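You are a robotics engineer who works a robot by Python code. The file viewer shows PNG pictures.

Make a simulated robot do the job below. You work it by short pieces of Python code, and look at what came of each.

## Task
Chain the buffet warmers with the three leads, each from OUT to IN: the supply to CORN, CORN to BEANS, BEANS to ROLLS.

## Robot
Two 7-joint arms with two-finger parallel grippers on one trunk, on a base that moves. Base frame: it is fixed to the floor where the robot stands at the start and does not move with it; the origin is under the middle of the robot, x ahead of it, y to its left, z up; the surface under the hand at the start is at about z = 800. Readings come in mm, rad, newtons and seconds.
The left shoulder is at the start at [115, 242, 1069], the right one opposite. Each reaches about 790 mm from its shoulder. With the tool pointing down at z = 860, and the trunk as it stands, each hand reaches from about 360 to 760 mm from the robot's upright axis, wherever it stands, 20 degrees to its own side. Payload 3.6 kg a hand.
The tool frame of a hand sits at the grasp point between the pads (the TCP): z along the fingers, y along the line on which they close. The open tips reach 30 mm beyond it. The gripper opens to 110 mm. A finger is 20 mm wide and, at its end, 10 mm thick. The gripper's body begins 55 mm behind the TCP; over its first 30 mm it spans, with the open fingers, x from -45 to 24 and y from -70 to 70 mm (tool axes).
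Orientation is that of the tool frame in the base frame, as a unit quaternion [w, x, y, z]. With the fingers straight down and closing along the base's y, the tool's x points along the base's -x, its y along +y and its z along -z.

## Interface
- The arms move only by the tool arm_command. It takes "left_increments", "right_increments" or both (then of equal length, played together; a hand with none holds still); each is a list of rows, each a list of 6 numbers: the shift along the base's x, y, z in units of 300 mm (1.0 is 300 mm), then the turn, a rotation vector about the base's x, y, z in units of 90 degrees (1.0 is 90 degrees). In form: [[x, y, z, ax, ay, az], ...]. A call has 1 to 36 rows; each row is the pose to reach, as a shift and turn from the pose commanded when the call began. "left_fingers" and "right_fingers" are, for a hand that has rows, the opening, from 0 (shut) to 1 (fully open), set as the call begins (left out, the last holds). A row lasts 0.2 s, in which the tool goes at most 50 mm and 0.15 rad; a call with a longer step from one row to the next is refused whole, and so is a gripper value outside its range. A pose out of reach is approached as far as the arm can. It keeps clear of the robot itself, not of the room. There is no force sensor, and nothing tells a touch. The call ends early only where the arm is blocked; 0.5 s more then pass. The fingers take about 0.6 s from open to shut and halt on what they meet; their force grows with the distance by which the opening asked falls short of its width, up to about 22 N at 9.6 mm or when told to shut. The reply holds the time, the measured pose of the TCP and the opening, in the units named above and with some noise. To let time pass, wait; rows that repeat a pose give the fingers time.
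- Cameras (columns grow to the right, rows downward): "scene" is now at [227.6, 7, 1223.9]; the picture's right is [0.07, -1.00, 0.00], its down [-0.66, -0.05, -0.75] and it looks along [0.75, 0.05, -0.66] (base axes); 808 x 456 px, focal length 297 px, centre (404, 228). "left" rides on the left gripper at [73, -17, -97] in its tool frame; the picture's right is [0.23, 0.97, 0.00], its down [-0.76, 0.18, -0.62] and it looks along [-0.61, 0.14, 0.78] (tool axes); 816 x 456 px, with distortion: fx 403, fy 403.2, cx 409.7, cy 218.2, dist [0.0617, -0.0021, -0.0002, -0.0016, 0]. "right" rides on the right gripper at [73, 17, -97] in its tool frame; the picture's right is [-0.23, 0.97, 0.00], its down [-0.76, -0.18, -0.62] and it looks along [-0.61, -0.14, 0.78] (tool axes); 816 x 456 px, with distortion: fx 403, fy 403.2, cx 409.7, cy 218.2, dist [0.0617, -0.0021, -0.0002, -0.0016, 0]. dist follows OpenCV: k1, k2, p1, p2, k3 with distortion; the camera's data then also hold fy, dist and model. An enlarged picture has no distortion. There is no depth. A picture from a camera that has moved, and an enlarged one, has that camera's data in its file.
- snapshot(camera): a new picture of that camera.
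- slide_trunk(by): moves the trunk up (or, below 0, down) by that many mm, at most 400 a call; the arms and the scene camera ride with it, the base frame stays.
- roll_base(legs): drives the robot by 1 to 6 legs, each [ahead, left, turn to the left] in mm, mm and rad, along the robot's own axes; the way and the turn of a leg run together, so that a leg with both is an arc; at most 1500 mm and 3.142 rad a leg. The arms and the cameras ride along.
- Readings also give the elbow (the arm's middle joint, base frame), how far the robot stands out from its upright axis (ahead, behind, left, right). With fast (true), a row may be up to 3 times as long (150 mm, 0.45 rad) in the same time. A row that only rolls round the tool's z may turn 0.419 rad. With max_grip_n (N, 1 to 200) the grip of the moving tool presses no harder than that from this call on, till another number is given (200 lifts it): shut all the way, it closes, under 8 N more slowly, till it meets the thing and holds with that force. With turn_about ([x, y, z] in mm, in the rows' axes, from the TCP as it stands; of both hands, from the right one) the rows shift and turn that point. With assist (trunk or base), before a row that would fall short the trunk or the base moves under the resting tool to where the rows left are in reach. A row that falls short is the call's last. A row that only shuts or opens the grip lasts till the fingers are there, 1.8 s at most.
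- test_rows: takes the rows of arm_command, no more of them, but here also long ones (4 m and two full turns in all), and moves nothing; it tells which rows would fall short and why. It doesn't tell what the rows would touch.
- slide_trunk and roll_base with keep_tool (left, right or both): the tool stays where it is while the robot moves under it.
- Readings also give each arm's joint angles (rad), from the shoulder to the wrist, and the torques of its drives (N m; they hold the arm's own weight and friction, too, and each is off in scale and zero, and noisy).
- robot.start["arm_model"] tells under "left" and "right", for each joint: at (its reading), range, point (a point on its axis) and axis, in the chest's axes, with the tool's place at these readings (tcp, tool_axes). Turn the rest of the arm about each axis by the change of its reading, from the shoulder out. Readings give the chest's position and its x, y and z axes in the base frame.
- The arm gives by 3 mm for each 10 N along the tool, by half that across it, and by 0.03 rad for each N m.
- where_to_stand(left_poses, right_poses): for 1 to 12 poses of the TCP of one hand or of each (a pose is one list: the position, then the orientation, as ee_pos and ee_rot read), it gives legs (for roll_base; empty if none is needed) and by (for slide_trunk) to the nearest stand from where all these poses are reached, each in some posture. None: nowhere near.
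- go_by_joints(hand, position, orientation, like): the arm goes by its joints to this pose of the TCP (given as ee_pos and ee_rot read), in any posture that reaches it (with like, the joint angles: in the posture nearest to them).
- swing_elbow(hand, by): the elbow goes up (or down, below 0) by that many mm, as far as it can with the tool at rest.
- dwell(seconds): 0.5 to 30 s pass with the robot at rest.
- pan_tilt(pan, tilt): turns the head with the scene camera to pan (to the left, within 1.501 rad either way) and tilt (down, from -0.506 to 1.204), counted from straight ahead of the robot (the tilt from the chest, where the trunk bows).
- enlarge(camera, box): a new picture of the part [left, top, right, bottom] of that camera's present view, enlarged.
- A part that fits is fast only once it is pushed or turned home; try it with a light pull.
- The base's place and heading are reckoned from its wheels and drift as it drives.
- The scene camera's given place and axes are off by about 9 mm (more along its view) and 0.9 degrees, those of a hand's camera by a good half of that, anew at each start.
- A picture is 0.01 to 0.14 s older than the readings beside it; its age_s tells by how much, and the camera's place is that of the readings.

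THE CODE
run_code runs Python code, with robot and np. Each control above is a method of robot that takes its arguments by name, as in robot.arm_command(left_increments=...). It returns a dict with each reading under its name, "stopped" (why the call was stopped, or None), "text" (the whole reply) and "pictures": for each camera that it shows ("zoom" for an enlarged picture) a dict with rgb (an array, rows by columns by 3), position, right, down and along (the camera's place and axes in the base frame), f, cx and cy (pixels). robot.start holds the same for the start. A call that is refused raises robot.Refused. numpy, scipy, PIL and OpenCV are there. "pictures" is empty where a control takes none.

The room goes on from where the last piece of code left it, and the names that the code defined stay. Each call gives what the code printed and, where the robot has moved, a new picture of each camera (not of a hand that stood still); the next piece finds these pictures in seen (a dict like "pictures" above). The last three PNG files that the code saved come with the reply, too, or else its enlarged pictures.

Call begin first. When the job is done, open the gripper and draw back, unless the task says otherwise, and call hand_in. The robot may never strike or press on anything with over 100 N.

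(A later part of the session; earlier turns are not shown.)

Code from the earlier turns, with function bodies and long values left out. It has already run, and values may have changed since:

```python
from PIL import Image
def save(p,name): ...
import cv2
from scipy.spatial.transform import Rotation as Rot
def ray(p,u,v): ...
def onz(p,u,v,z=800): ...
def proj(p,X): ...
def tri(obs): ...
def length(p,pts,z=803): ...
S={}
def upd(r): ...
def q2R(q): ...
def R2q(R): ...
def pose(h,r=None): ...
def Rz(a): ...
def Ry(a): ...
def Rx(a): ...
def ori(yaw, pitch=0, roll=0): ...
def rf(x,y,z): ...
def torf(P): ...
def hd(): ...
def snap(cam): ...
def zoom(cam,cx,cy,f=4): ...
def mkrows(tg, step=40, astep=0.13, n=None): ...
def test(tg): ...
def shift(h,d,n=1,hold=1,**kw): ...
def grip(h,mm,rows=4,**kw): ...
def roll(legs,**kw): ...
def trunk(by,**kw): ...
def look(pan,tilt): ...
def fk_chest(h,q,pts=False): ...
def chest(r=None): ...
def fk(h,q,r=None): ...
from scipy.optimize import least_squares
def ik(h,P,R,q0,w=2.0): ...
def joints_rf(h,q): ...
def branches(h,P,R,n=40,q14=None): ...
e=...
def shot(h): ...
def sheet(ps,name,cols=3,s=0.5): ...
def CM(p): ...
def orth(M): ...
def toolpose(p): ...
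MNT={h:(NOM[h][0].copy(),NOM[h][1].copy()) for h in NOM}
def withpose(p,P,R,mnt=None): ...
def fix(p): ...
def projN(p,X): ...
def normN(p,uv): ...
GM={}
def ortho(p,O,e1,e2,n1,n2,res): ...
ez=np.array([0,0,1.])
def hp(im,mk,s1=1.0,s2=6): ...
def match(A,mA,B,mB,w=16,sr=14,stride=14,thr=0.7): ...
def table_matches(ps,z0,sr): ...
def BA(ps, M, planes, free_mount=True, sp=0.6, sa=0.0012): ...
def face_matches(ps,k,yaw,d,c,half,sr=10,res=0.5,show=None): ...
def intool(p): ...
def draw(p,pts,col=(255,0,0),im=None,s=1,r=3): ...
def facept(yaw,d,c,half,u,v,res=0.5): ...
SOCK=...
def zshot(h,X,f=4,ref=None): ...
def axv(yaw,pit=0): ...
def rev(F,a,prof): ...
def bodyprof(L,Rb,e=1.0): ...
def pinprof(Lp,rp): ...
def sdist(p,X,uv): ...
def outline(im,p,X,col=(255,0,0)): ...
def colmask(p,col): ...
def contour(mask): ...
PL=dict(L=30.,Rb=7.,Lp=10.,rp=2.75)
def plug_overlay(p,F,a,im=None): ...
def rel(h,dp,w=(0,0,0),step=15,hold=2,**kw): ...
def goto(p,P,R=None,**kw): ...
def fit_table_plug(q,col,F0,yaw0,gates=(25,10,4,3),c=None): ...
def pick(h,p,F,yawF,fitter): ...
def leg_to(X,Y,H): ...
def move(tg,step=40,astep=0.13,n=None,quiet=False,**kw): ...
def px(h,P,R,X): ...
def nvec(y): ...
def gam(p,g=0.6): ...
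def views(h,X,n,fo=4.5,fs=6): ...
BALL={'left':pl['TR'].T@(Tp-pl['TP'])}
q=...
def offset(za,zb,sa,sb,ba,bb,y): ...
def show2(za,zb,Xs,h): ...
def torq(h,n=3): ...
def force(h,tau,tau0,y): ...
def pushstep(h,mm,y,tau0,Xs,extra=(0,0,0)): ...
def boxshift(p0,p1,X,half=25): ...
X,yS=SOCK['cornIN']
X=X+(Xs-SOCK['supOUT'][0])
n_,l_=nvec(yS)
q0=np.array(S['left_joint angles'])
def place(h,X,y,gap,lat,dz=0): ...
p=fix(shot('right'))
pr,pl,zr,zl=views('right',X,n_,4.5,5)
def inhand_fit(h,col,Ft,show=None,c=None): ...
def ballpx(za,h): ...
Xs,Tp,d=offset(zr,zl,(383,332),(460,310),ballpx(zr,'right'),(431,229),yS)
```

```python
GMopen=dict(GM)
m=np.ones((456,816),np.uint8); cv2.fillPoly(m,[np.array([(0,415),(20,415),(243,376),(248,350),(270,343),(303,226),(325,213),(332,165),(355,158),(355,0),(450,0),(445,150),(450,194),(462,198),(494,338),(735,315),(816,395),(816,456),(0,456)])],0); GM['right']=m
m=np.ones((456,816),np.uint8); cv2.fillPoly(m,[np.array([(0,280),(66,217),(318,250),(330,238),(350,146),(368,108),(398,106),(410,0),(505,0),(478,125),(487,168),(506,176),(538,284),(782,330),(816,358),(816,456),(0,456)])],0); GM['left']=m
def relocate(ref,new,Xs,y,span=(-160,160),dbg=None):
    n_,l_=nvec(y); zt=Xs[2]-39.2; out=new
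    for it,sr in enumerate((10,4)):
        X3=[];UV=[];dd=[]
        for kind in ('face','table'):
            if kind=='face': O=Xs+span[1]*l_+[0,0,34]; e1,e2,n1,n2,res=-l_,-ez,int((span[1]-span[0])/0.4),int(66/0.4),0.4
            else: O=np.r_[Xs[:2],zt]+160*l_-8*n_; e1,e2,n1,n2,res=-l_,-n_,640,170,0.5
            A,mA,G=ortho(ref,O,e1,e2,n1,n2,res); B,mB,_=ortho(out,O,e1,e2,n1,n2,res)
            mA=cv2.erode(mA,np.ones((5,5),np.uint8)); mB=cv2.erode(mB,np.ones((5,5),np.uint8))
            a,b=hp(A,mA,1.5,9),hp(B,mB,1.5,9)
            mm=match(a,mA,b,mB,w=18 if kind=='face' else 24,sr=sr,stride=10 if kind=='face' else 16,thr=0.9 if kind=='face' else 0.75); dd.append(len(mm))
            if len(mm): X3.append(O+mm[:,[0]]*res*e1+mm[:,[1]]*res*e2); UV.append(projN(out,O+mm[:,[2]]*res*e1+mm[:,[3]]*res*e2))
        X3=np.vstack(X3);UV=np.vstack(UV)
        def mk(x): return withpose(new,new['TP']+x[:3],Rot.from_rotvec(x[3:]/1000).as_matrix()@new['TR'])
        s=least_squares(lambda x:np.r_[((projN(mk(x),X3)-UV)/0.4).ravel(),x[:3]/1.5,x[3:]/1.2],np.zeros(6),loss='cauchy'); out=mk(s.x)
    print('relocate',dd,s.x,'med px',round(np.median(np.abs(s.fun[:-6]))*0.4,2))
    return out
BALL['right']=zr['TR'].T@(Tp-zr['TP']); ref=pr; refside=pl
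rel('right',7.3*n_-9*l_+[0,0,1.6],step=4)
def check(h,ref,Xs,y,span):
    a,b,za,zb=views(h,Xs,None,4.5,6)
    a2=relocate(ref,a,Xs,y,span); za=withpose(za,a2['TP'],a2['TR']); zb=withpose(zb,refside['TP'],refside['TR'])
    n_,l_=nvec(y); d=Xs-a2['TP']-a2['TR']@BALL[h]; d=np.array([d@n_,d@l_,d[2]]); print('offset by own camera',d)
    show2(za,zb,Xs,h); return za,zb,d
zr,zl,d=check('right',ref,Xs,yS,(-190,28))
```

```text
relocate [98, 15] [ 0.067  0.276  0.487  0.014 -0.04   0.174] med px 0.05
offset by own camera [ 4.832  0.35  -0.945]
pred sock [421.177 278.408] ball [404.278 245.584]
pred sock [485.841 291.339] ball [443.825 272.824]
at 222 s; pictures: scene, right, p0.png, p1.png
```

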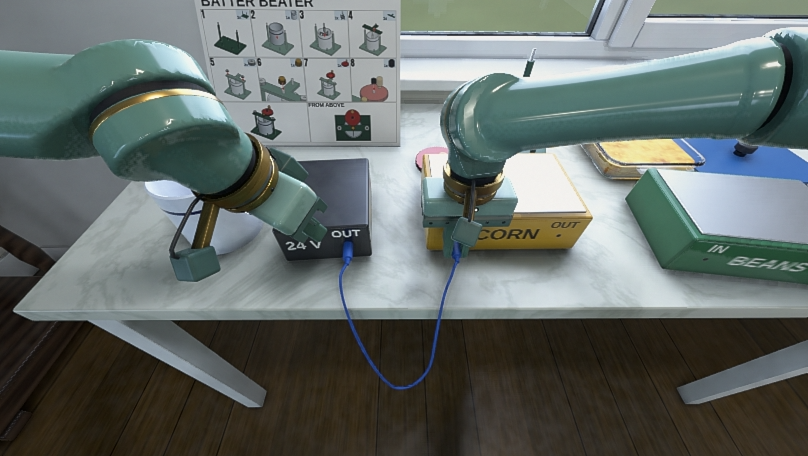

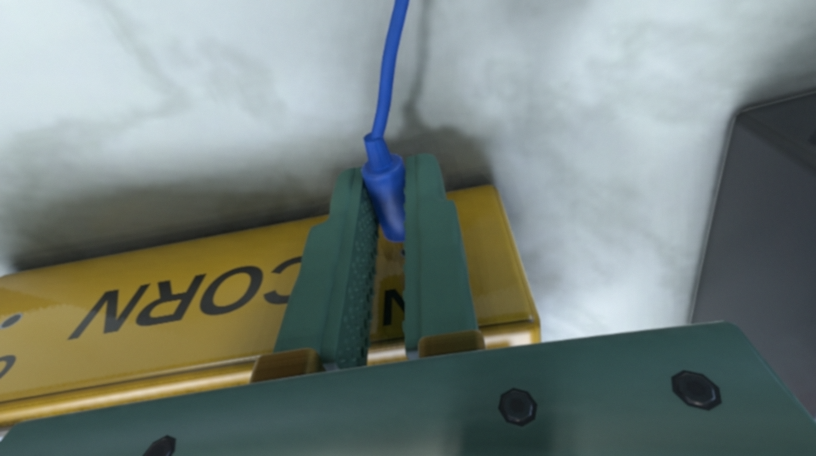

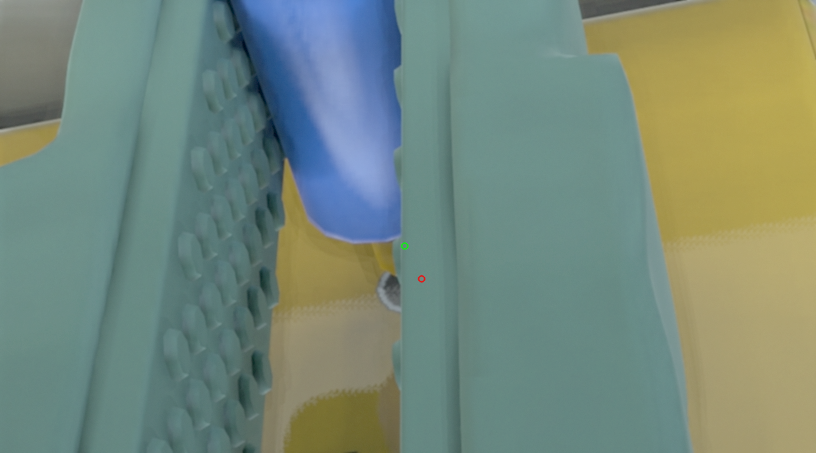

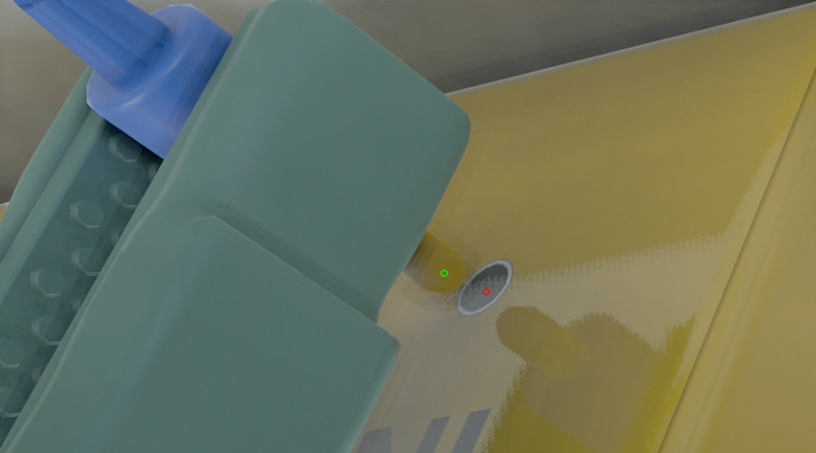

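```python
def own(h,ref,Xs,y,span):
    a=fix(shot(h)); a2=relocate(ref,a,Xs,y,span); n_,l_=nvec(y); d=Xs-a2['TP']-a2['TR']@BALL[h]; return np.array([d@n_,d@l_,d[2]])
def align(h,ref,Xs,y,span,d=None,gap=4.0):
    n_,l_=nvec(y)
    if d is None: d=own(h,ref,Xs,y,span)
    for i in range(5):
        if i and np.hypot(d[1],d[2])<0.5 and abs(d[0]-gap)<1: break
        g=0.85 if np.hypot(d[1],d[2])<2 else 1
        rel(h,(d[0]-gap)*n_+g*d[1]*l_+[0,0,g*d[2]],step=4)
        d=own(h,ref,Xs,y,span); print('offset',d)
    return d
def pushv(h,mm,y,tau0,ref,Xs,span,extra=(0,0,0)):
    n_,l_=nvec(y); rel(h,mm*n_+np.array(extra),step=1.5)
    Fc=force(h,torq(h,2),tau0,y); a=snap(h); a['S']=dict(S); a=fix(a)
    dk=-(Xs-a['TP']-a['TR']@BALL[h])@n_
    try:
        import io,contextlib
        with contextlib.redirect_stdout(io.StringIO()): a2=relocate(ref,a,Xs,y,span)
        d=Xs-a2['TP']-a2['TR']@BALL[h]; dv=np.array([-d@n_,d@l_,d[2]])
    except Exception as e: dv=np.array([np.nan]*3)
    print('push',mm,'F',Fc.round(1),'depth kin',round(dk,1),'vis',dv.round(2))
    return Fc,dv[0]
span=(-190,28)
d=align('right',ref,Xs,yS,span,d)
tau0=torq('right',3)
for mm in (4,3,3,3):
    Fc,dep=pushv('right',mm,yS,tau0,ref,Xs,span)
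    if Fc[0]>13: break
zr,zl,d=check('right',ref,Xs,yS,span)
```

```text
relocate [97, 12] [ 0.205 -0.383  0.71   0.779 -0.201 -0.276] med px 0.06
offset [ 3.689  0.237 -0.641]
relocate [97, 12] [ 0.301 -0.446  0.619  0.438 -0.224 -0.568] med px 0.07
offset [ 3.611  0.342 -0.549]
relocate [100, 15] [ 0.559  0.257  0.17   0.238 -0.123 -0.202] med px 0.06
offset [ 4.516 -0.825 -0.295]
relocate [99, 13] [ 0.914 -0.087  0.198 -0.976 -0.207 -0.957] med px 0.05
offset [3.956 0.199 0.355]
push 4 F [ 1.4  0.2 -0.4] depth kin -1.2 vis [-0.84  0.29  0.53]
push 3 F [ 4.9  1.7 -1.2] depth kin 1.3 vis [1.7  0.27 0.53]
push 3 F [ 8.2  1.4 -0. ] depth kin 2.5 vis [2.86 0.25 0.48]
push 3 F [8.1 1.4 0.1] depth kin 5.8 vis [6.15 0.29 0.49]
relocate [100, 9] [ 0.327 -0.063 -0.606  0.482 -0.173 -1.682] med px 0.07
offset by own camera [-6.137  0.272  0.48 ]
pred sock [408.333 238.596] ball [422.378 290.284]
pred sock [446.891 274.112] ball [491.545 302.785]
at 237 s; pictures: scene, right, p0.png, p1.png
```

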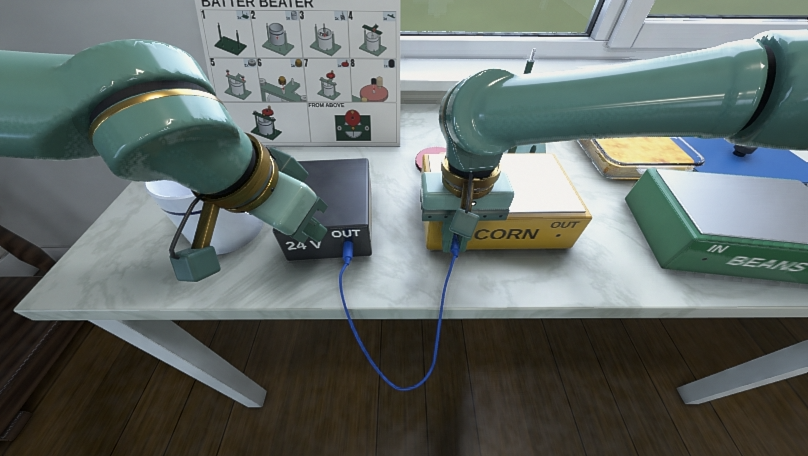

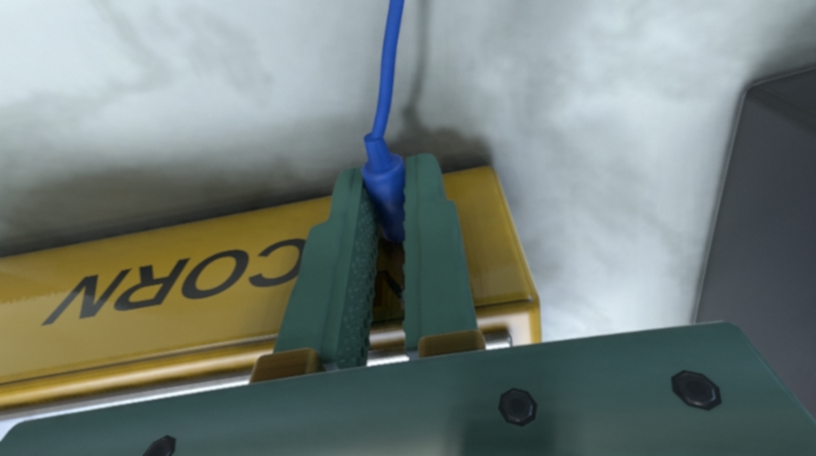

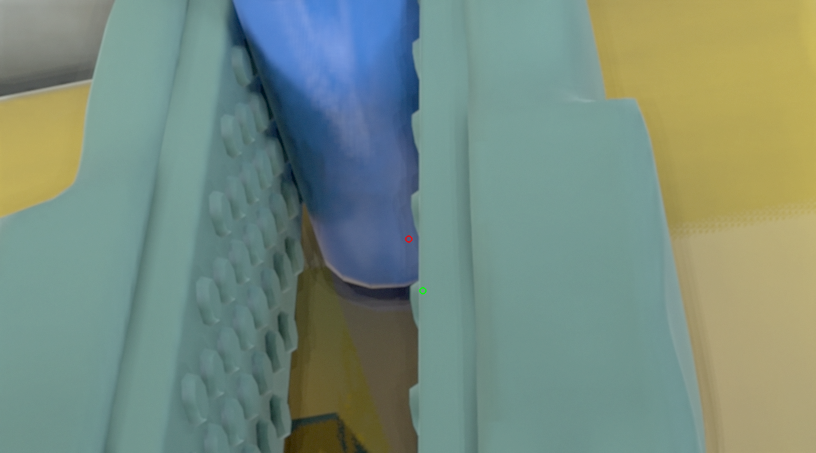

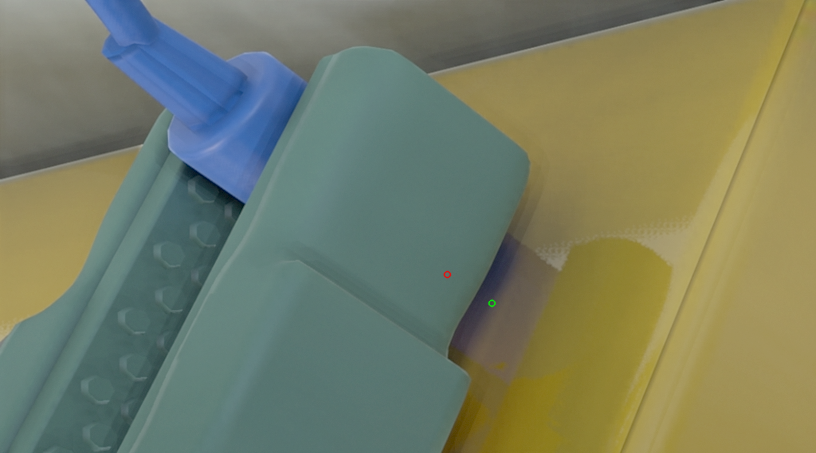

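```python
def seat(h,y,tau0,ref,Xs,span,fmax=13.5):
    for i in range(5):
        Fc,dep=pushv(h,1.8,y,tau0,ref,Xs,span)
        if Fc[0]>fmax: break
    d_home=dep
    Fc,dep=pushv(h,-Fc[0]/2.2,y,tau0,ref,Xs,span)
    Fc,dep=pushv(h,-(Fc[0]+3.5)/2.0,y,tau0,ref,Xs,span)
    print('home',d_home,'under pull',dep,Fc[0])
    return Fc
Fc=seat('right',yS,tau0,ref,Xs,span)
zr,zl,d=check('right',ref,Xs,yS,span)
```

```text
push 1.8 F [8.5 1.3 0.4] depth kin 7.5 vis [7.89 0.26 0.45]
push 1.8 F [13.8  1.6  1.1] depth kin 7.9 vis [7.97 0.27 0.5 ]
push -6.255537118698463 F [-3.8 -0.2  0.2] depth kin 7.8 vis [7.94 0.31 0.47]
push 0.14319574553745884 F [-3.9 -0.3  0.2] depth kin 7.8 vis [7.91 0.3  0.45]
home 7.969832364951724 under pull 7.906693285759602 -3.9156570343124613
relocate [102, 7] [ 0.13   0.145  0.326  0.699 -1.363 -0.61 ] med px 0.07
offset by own camera [-7.923  0.307  0.462]
pred sock [405.73  226.872] ball [424.578 294.684]
pred sock [441.541 262.539] ball [498.711 300.454]
at 245 s; pictures: scene, p0.png, p1.png
```

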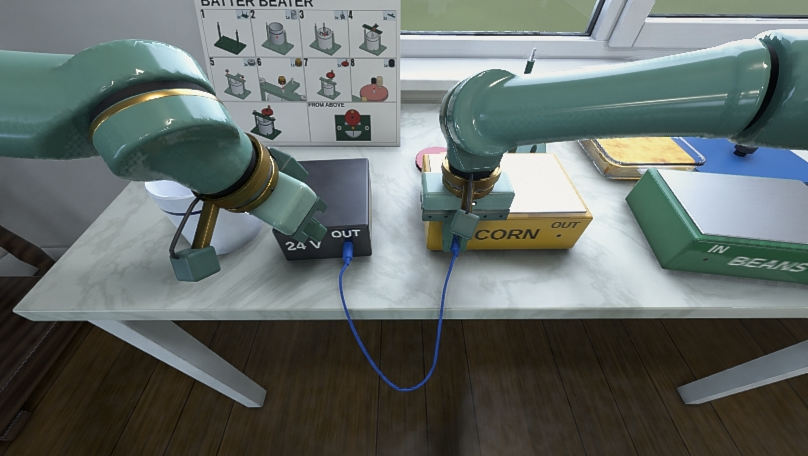

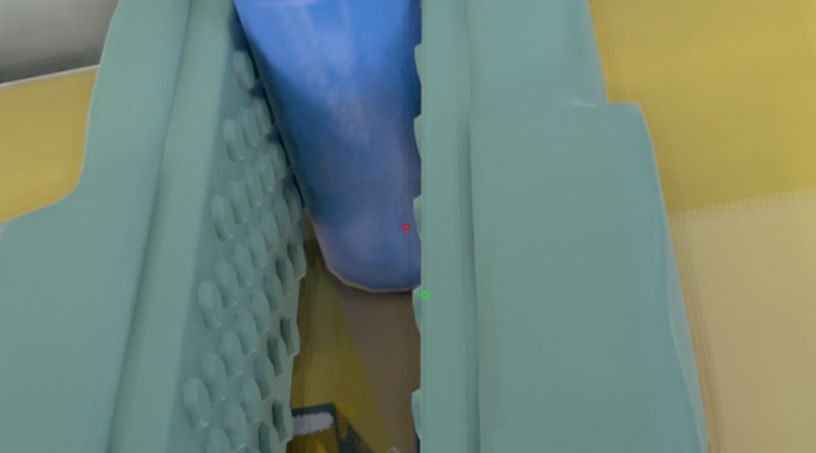

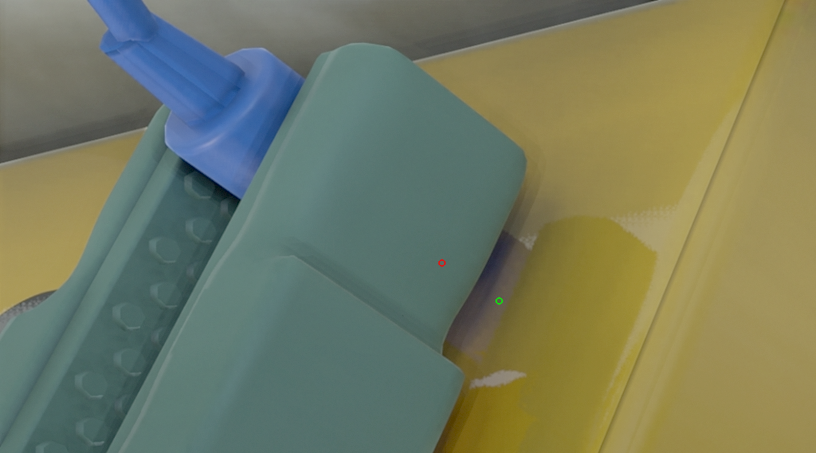

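```python
def release(h,y,tau0,ref,Xs,span):
    n_,l_=nvec(y)
    Fc,dep=pushv(h,5,y,tau0,ref,Xs,span)
    pushv(h,-(Fc[0]-2)/2.6,y,tau0,ref,Xs,span)
    grip(h,45,rows=5)
    rel(h,[0,0,30]); rel(h,-15*n_+[0,0,40])
    o='left' if h=='right' else 'right'
    a=fix(shot(h)); b=fix(shot(o))
    za=zshot(h,Xs-12*n_,4,a); zb=zshot(o,Xs-12*n_,6,b)
    Image.fromarray(np.vstack([gam(za),gam(zb)])).save('p0.png')
release('right',yS,tau0,ref,Xs,span)
DR=Xs-SOCK['cornIN'][0]; SOCK['cornIN']=(Xs,yS); SOCK['cornOUT']=(SOCK['cornOUT'][0]+DR,yS)
move({'left':(rf(450,200,1060),ori(hd()+0.3)),'right':(rf(470,-170,1060),ori(hd()))})
```

```text
push 5 F [11.1  1.4  0.4] depth kin 8.3 vis [7.95 0.26 0.52]
push -3.5191130339087797 F [ 1.2 -0.1 -1.1] depth kin 7.6 vis [7.94 0.29 0.45]
right opening 44.7
left rf [ 451.064  198.256 1059.5  ] err 2.1 0.0046 open 10.8 q [2.569, 0.798, -1.82, 1.957, -1.682, 2.023, -2.396] elb [ 303.544  444.304 1214.4  ]
right rf [ 470.344 -170.671 1058.3  ] err 1.9 0.0058 open 44.7 q [2.578, 0.686, -1.871, 1.878, 2.772, -1.937, 1.74] elb [ 316.413 -416.912 1225.8  ]
at 257 s; pictures: scene, right, left, p0.png
```

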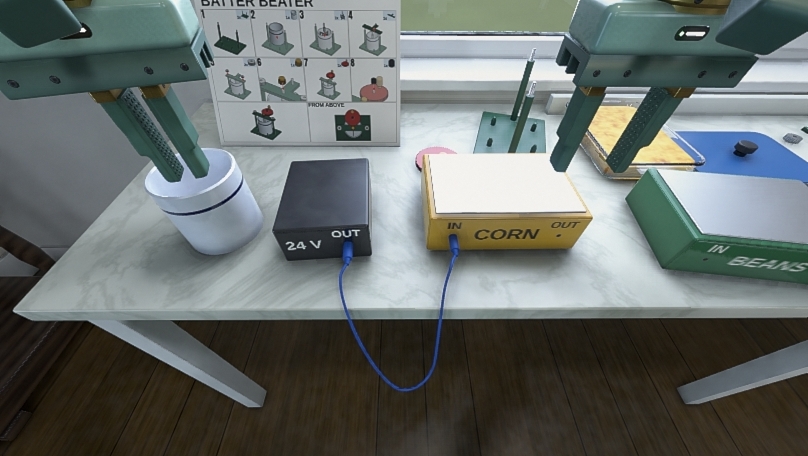

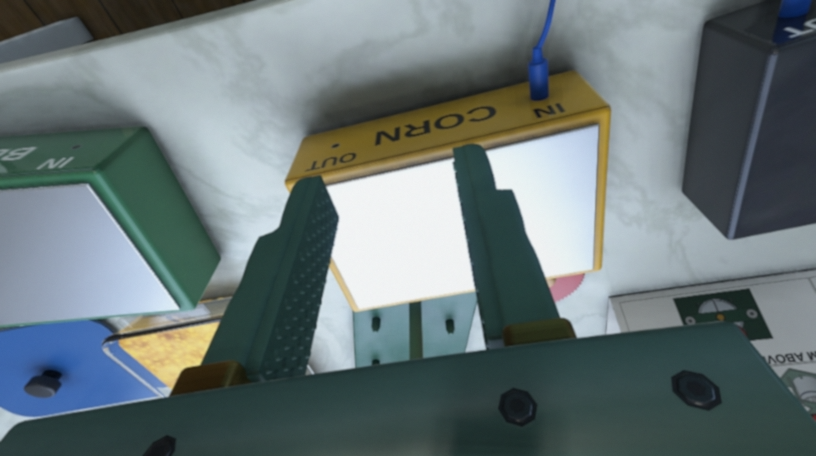

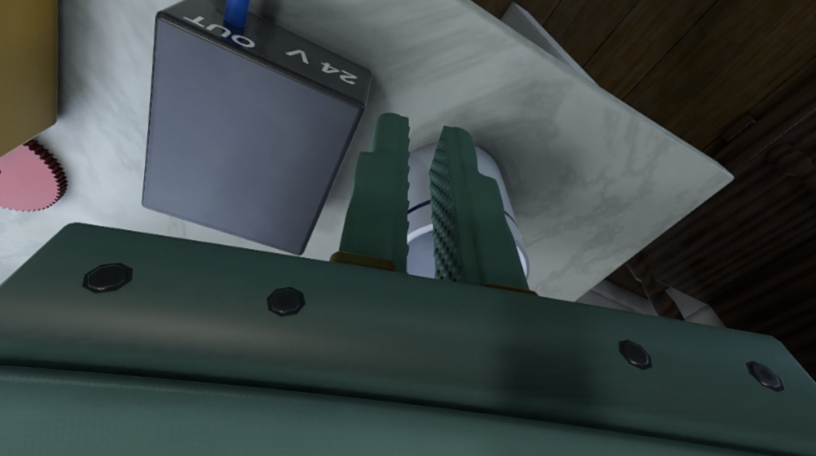

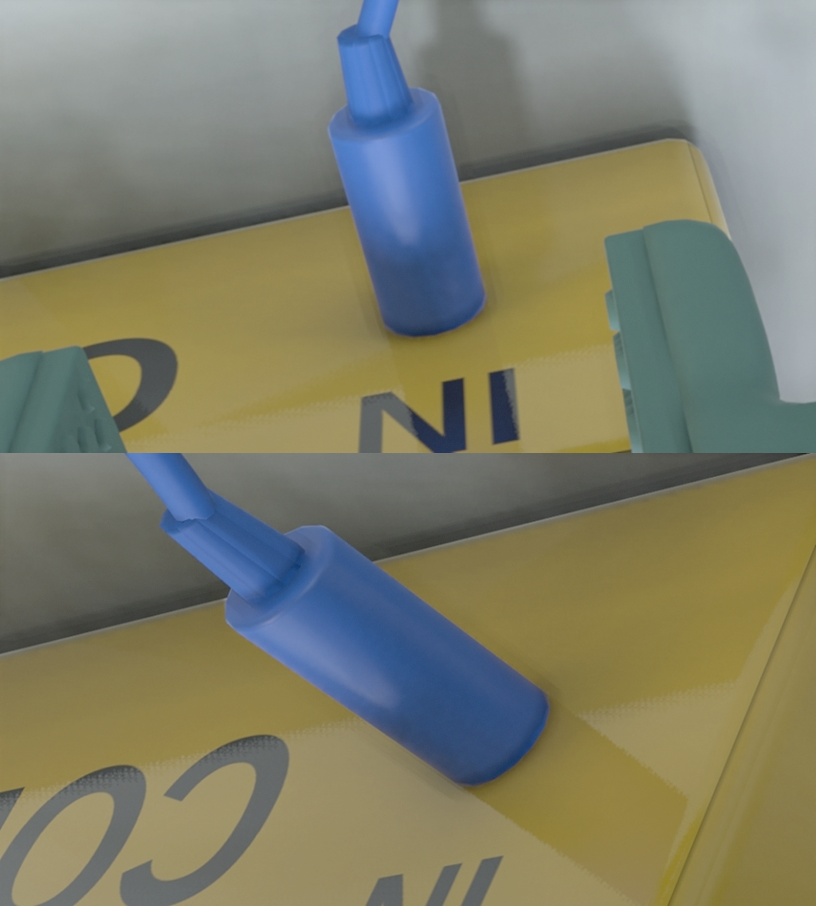

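```python
STAND1=list(S['robot x, y, heading'])
roll([[-90,0,0]])
trunk(120)
move({'left':(rf(470,220,1130),ori(hd()+0.8)),'right':(rf(490,-200,1130),ori(hd()+0.6))},left_fingers=0.5,right_fingers=0.5)
roll([[0,-700,0]])
sB=snap('scene'); save(sB,'p0.png')
roll([[0,-560,0]])
sO=snap('scene')
```

```text
base [-432.1, 1458.2, 0.196] None [523.0, 299.0, 513.0, 487.0]
trunk [-300.0, 463.0] None [523.0, 300.0, 499.0, 469.0] [  52.577    1.387 1184.2  ]
left rf [ 469.27   222.776 1130.5  ] err 3.0 0.0069 open 55.4 q [2.222, 0.791, -1.792, 1.792, -1.861, 1.998, -2.023] elb [ 286.67   444.584 1290.2  ]
right rf [ 490.452 -199.943 1130.9  ] err 1.0 0.0029 open 54.8 q [2.204, 0.698, -1.799, 1.686, 2.597, -1.983, 1.007] elb [ 302.607 -421.502 1295.4  ]
base [-298.4, 770.4, 0.187] None [547.0, 299.0, 513.0, 493.0]
base [-197.7, 225.9, 0.182] None [547.0, 299.0, 514.0, 491.0]
at 270 s; pictures: scene, right, left, p0.png
```

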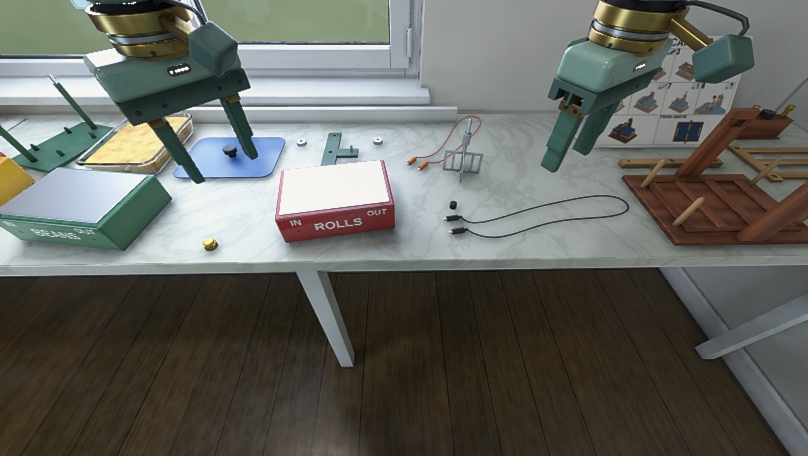

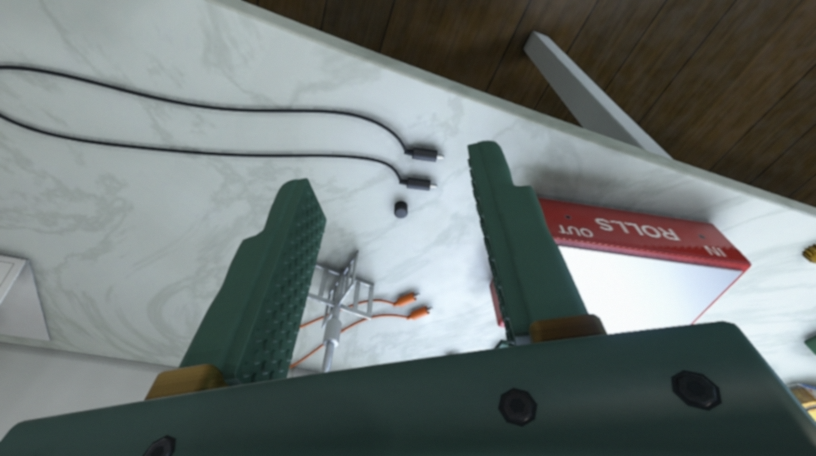

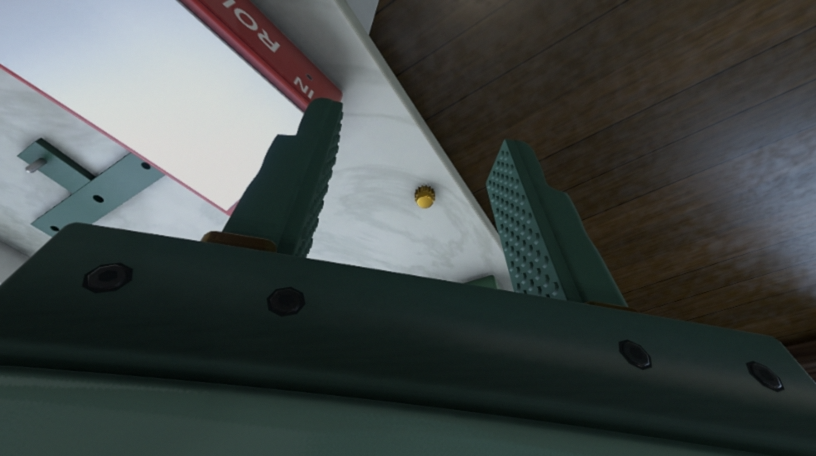

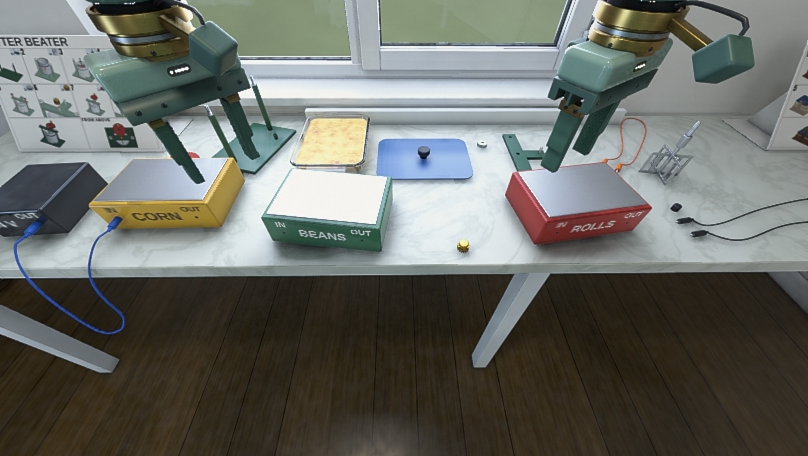

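```python
for n,uv,zz in [('edgeL',(5,267),800),('edgeR',(650,258),800),('leg',(347,365),0),('o1',(411,161),806),('o2',(424,165),806),('loop',(468,116),802),('beater',(462,177),800),('rollsBR',(384,159),880),('rollsFR',(392,199),880),('b1',(452,218),806),('b2',(457,231),806),('cap',(453,207),800)]:
    print(n,torf(onz(sO,*uv,z=zz)))
pr=fix(shot('right'))
for n,uv in [('o1',(419,313)),('o2',(405,299)),('b1',(424,154)),('b2',(419,184))]: print(n,torf(onz(pr,*uv,z=806)))
z1=zoom('scene',440,150,4); save(z1,'p0.png')
z2=zshot('right',onz(pr,370,310,806),3,pr); save(z2,'p1.png')
```

```text
edgeL [521.759 842.731 800.   ]
edgeR [ 543.478 -534.771  800.   ]
leg [561.994 239.723   0.   ]
o1 [885.084 -22.032 806.   ]
o2 [865.99  -59.011 806.   ]
loop [1153.475 -227.284  802.   ]
beater [ 819.326 -162.871  800.   ]
rollsBR [791.534  48.825 880.   ]
rollsFR [644.948  24.986 880.   ]
b1 [ 657.298 -116.795  806.   ]
b2 [ 616.029 -123.901  806.   ]
cap [ 700.924 -124.764  800.   ]
o1 [896.055 -24.448 806.   ]
o2 [872.556 -57.372 806.   ]
b1 [ 627.036 -127.112  806.   ]
b2 [ 667.599 -116.955  806.   ]
at 270 s; pictures: scene, p0.png, p1.png
```

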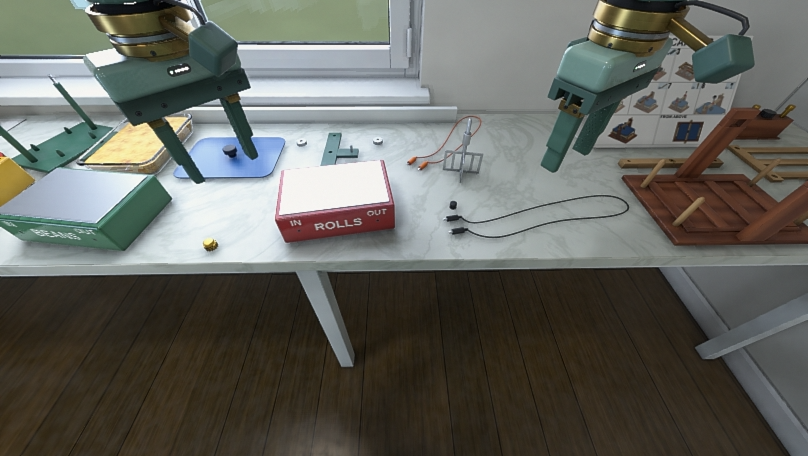

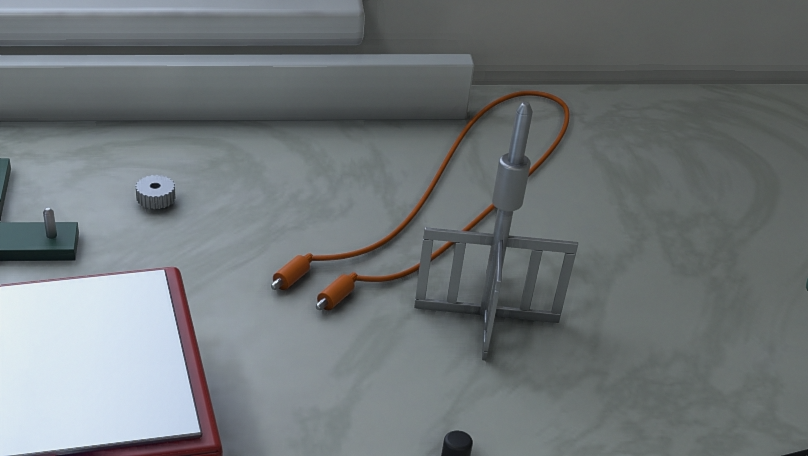

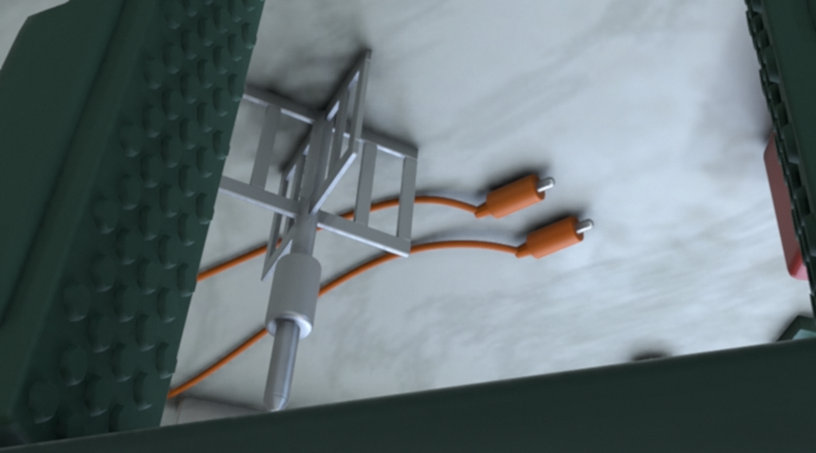

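```python
print('tip',*(lambda r:(torf(r[0]),r[1]))(tri([(z1,525,101),(z2,274,412)])))
for n,uv in [('blade L bottom',(416,158)),('blade near bottom',(368,50)),('centre',(325,110))]: print(n,torf(onz(z2,*uv,z=803)))
print('blade L top',torf(tri([(z1,426,230),(z2,408,254)])[0]))
O2=onz(z2,515,196,806);O1=onz(z2,555,236,806)
d1=onz(z2,593,224,806)-onz(z2,520,249,806); d2=onz(z2,553,183,806)-onz(z2,477,212,806)
yO1=np.arctan2(d1[1],d1[0]);yO2=np.arctan2(d2[1],d2[0]); print(torf(O1),torf(O2),np.degrees(yO1-hd()),np.degrees(yO2-hd()))
PP=lambda P,R:[*map(float,P),*R2q(R)]
r=robot.where_to_stand(left_poses=[PP(O2+[0,0,25],ori(yO2))],right_poses=[PP(O1+[0,0,25],ori(yO1))]); print(r['text'])
```

```text
tip [ 846.822 -162.901  962.027] [2.396 2.396]
blade L bottom [ 866.042 -110.722  803.   ]
blade near bottom [ 803.573 -154.613  803.   ]
centre [ 849.16  -162.726  803.   ]
blade L top [ 857.072 -113.243  864.983]
[894.512 -23.542 806.   ] [872.032 -54.952 806.   ] 139.24579777975117 140.88883940776125
legs: [[375.0, 0.0, 0.0]]
by: -100.0
at 270 s; pictures: scene
```

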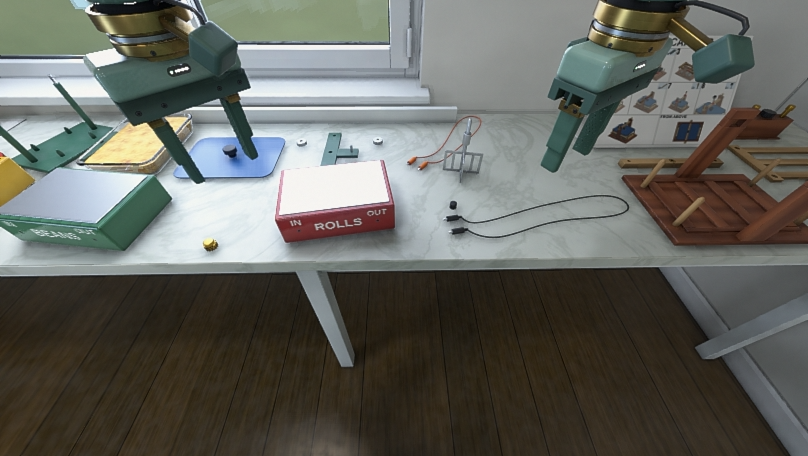

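```python
move({'left':(rf(520,200,1100),ori(hd()+2.0))},left_fingers=1.0)
move({'left':(rf(520,120,1050),ori(hd()+3.0,-0.15))})
pa=fix(shot('left')); save(pa,'p0.png')
move({'left':(rf(480,330,1050),ori(hd()+3.9,-0.1))})
pb=fix(shot('left')); save(pb,'p1.png')
```

```text
left rf [ 520.575  199.879 1099.5  ] err 0.8 0.0073 open 110.0 q [2.059, 0.67, -1.716, 1.604, -1.963, 2.002, -0.876] elb [ 326.313  411.739 1263.2  ]
left rf [ 520.938  118.977 1050.8  ] err 1.6 0.005 open 110.0 q [1.845, 0.548, -1.553, 1.721, -2.196, 1.899, 0.426] elb [ 358.04   379.158 1217.1  ]
left rf [ 477.556  331.458 1051.   ] err 3.0 0.0043 open 110.0 q [1.854, 1.093, -1.55, 1.887, -2.272, 2.07, 0.846] elb [ 240.996  502.168 1204.1  ]
at 277 s; pictures: scene, left, p0.png, p1.png
```

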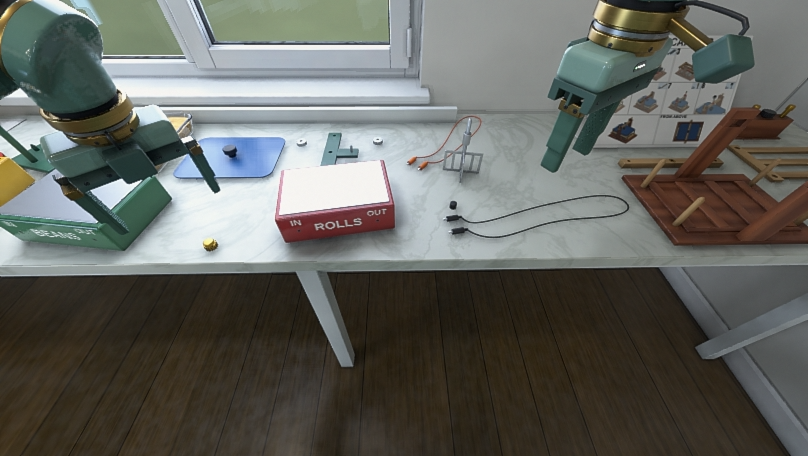

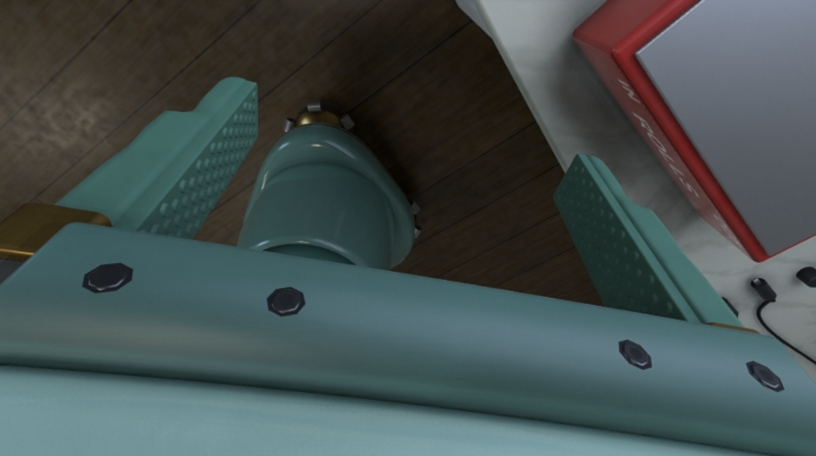

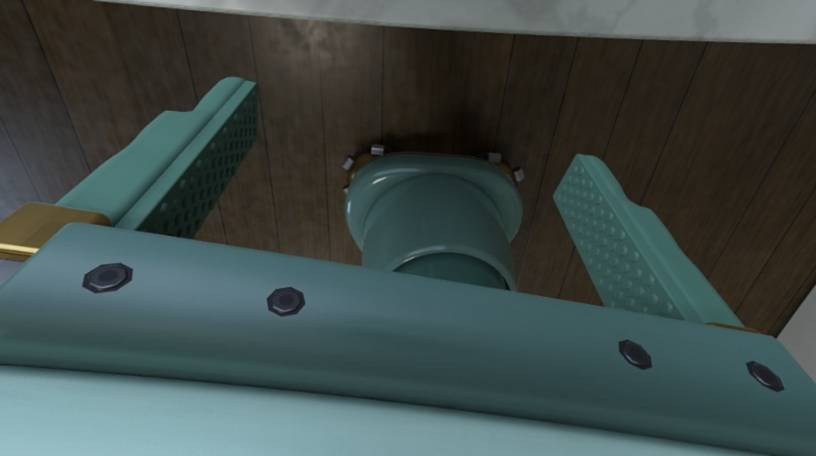

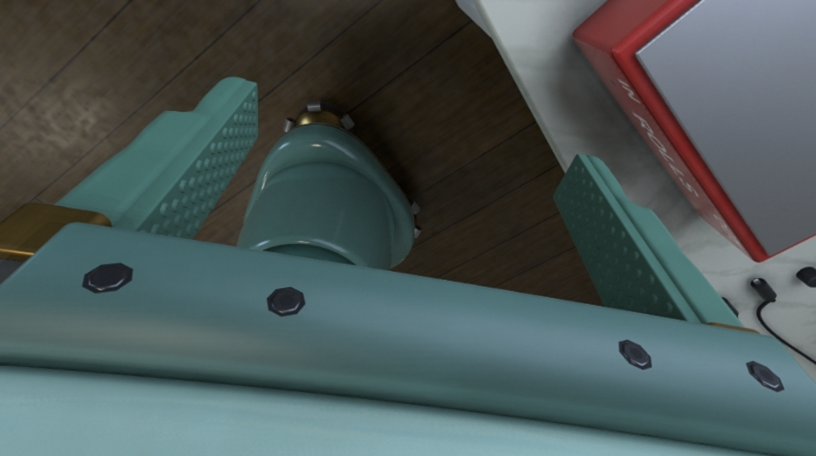

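```python
for uv in [(377,146),(495,153),(345,162),(524,174),(435,153)]: print(torf(onz(pa,*uv,z=75)))
move({'left':(rf(430,400,1130),ori(hd()+3.9,0.1)),'right':(rf(520,-200,1180),ori(hd()+1.2))})
trunk(-155)
move({'left':(rf(380,420,950),ori(hd()+4.2,0.35))})
pb=fix(shot('left'))
im=gam(pb,0.8)
for x in (100,150,200,250,300):
    u=projN(pb,np.array([rf(x,0,zz) for zz in range(600,1001,20)])); cv2.polylines(im,[u.round().astype(np.int32)],False,(255,0,0),1); cv2.putText(im,str(x),tuple(u[0].round().astype(int).tolist()),0,0.4,(255,255,0))
u=projN(pb,np.array([rf(x,0,780) for x in range(0,400,20)])); cv2.polylines(im,[u.round().astype(np.int32)],False,(0,255,0),1)
Image.fromarray(im).save('p0.png')
```

```text
[175.698 161.299  75.   ]
[ 179.663 -174.715   75.   ]
[120.847 250.21   75.   ]
[ 121.334 -272.347   75.   ]
[167.348  -3.78   75.   ]
left rf [ 432.168  399.07  1127.8  ] err 3.2 0.0044 open 110.0 q [2.11, 1.251, -1.611, 1.754, -2.217, 2.428, 0.394] elb [ 195.507  526.408 1229.5  ]
right rf [ 519.771 -200.081 1179.6  ] err 0.5 0.0027 open 54.8 q [2.173, 0.609, -1.655, 1.47, 2.721, -2.229, 0.473] elb [ 318.804 -398.687 1299.9  ]
trunk [-143.0, 620.0] None [578.0, 300.0, 612.0, 495.0] [ 117.991   -0.87  1030.3  ]
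left rf [379.102 421.032 948.1  ] err 1.9 0.007 open 110.0 q [1.838, 1.623, -1.166, 1.99, -2.009, 2.456, 0.614] elb [ 147.68   556.858 1035.4  ]
at 283 s; pictures: scene, right, left, p0.png
```

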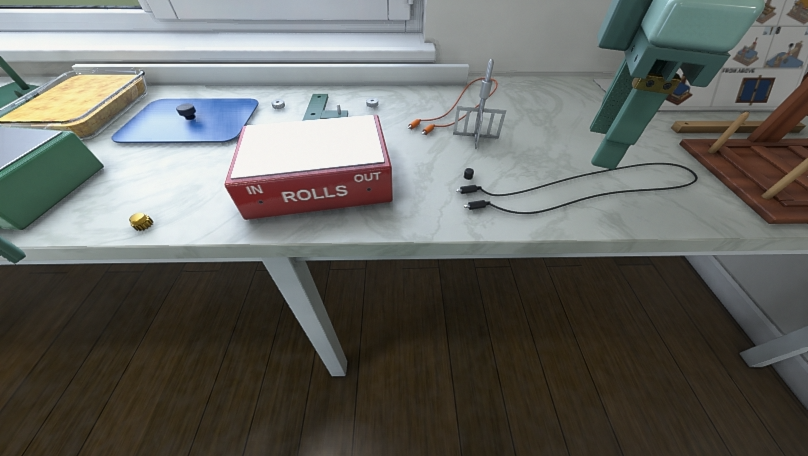

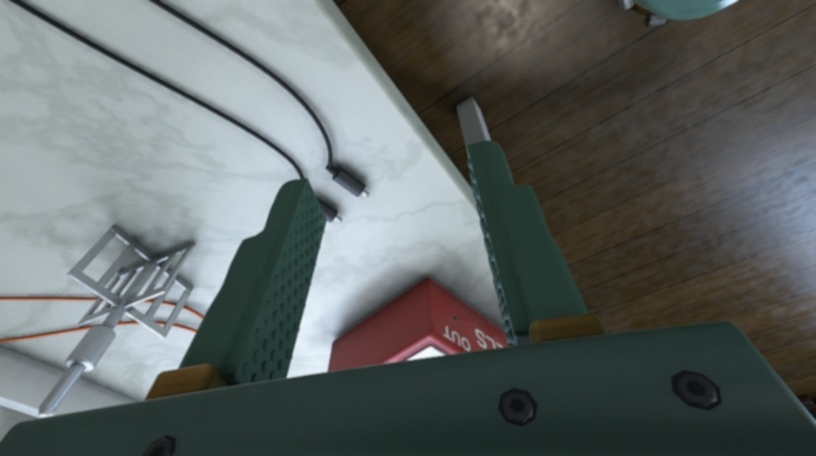

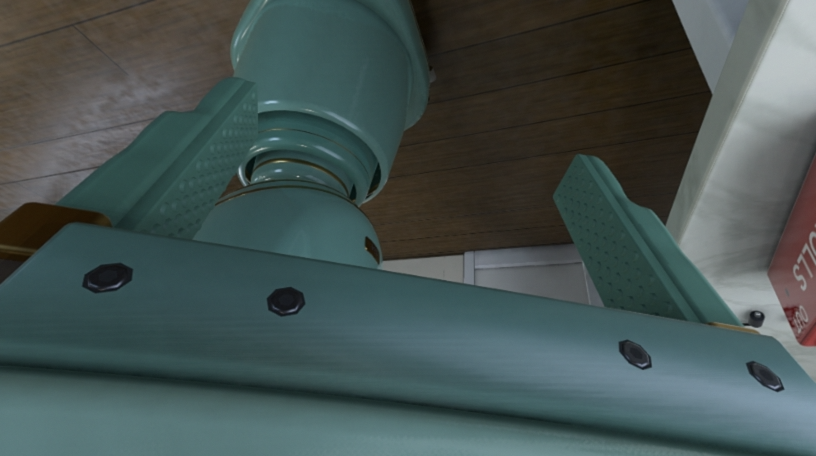

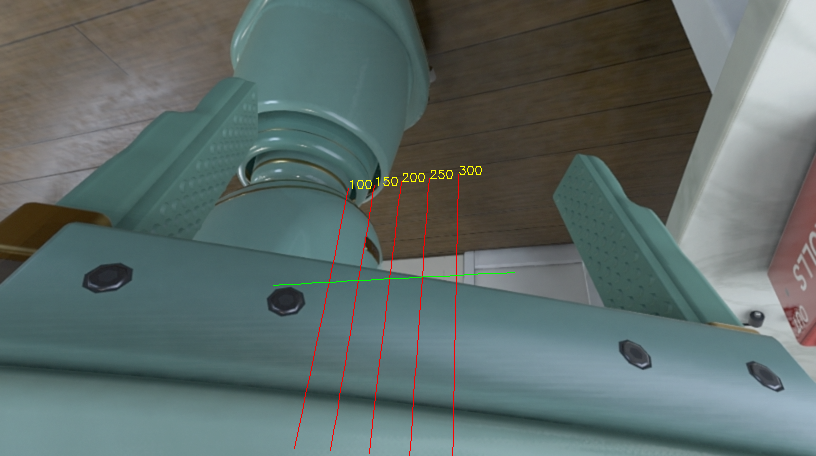

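```python
move({'left':(rf(450,330,1080),ori(hd()+3.0)),'right':(rf(520,-130,1110),ori(hd()+1.8))},left_fingers=38/110,right_fingers=38/110)
move({'left':(rf(500,260,1090),ori(hd()+2.4))})
roll([[250,0,0]])
BEAT=tri([(z1,525,101),(z2,274,412)])[0]
print(torf(O1),torf(O2),torf(BEAT))
q,e=ik('right',O1+[0,0,25],ori(yO1),np.array(S['right_joint angles'])); print(q,e,joints_rf('right',q))
test({'right':(O1+[0,0,25],ori(yO1))})
look(0,0.75)
```

```text
left rf [ 408.175  384.167 1001.8  ] err 103.9 0.7446 open 38.5 q [2.046, 1.391, -1.176, 1.963, -2.377, 2.868, 0.028] elb [ 216.514  541.658 1049.7  ]
right rf [ 519.484 -175.117 1054.7  ] err 71.4 0.3886 open 37.5 q [2.594, 0.621, -1.812, 1.665, 2.854, -2.098, 0.312] elb [ 344.628 -402.016 1188.8  ]
Traceback (most recent call last):
  File "code61", line 2, in <module>
    move({'left':(rf(450,330,1080),ori(hd()+3.0)),'right':(rf(520,-130,1110),ori(hd()+1.8))},left_fingers=38/110,right_fingers=38/110)
    ~~~~^^^^^^^^^^^^^^^^^^^^^^^^^^^^^^^^^^^^^^^^^^^^^^^^^^^^^^^^^^^^^^^^^^^^^^^^^^^^^^^^^^^^^^^^^^^^^^^^^^^^^^^^^^^^^^^^^^^^^^^^^^^^^^
  File "code34", line 18, in move
    if bad or r['stopped']: raise RuntimeError('fell short: '+r['text'])
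                            ^^^^^^^^^^^^^^^^^^^^^^^^^^^^^^^^^^^^^^^^^^^^
RuntimeError: fell short: time: 284.6
left_ee_pos: [134.2, 677.9, 1001.8]
left_ee_rot: [0.064, 0.924, 0.366, -0.087]
left_opening: 38.5
left_joint angles: [2.046, 1.391, -1.176, 1.963, -2.377, 2.868, 0.028]
left_joint torques: [7.6, -0.93, 6.7, -1.09, 0.17, 0.08, 0.03]
left_elbow: [-82.8, 798.1, 1049.7]
right_ee_pos: [344.9, 148.0, 1054.7]
right_ee_rot: [-0.002, 0.715, -0.699, 0.002]
right_opening: 37.5
right_joint angles: [2.594, 0.621, -1.812, 1.665, 2.854, -2.098, 0.312]
right_joint torques: [12.98, -3.31, 8.53, -5.72, -0.07, -0.02, 0.23]
right_elbow: [214.0, -106.8, 1188.8]
right hand out of reach, approached as far as the arm can: row 4 (row 4: joint 5 at its end (1 is at the shoulder); short by 5.0 mm and 0.017 rad)
left joints allow a turn about the tool's z of: [3.142, -2.967]
right joints allow a turn about the tool's z of: [2.793, -3.316]
trunk travel left (down, up): [-143.0, 620.0]
robot x, y, heading: [-197.7, 226.2, 0.182]
stands out: [578.0, 299.0, 611.0, 471.0]
chest position: [-81.6, 246.4, 1030.2]
chest axes: [[0.9319, 0.1686, -0.3211], [-0.1781, 0.984, 0.0], [0.316, 0.0572, 0.947]]
head pan, tilt: [0.002, 0.85]
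at 285 s; pictures: scene, right, left
```

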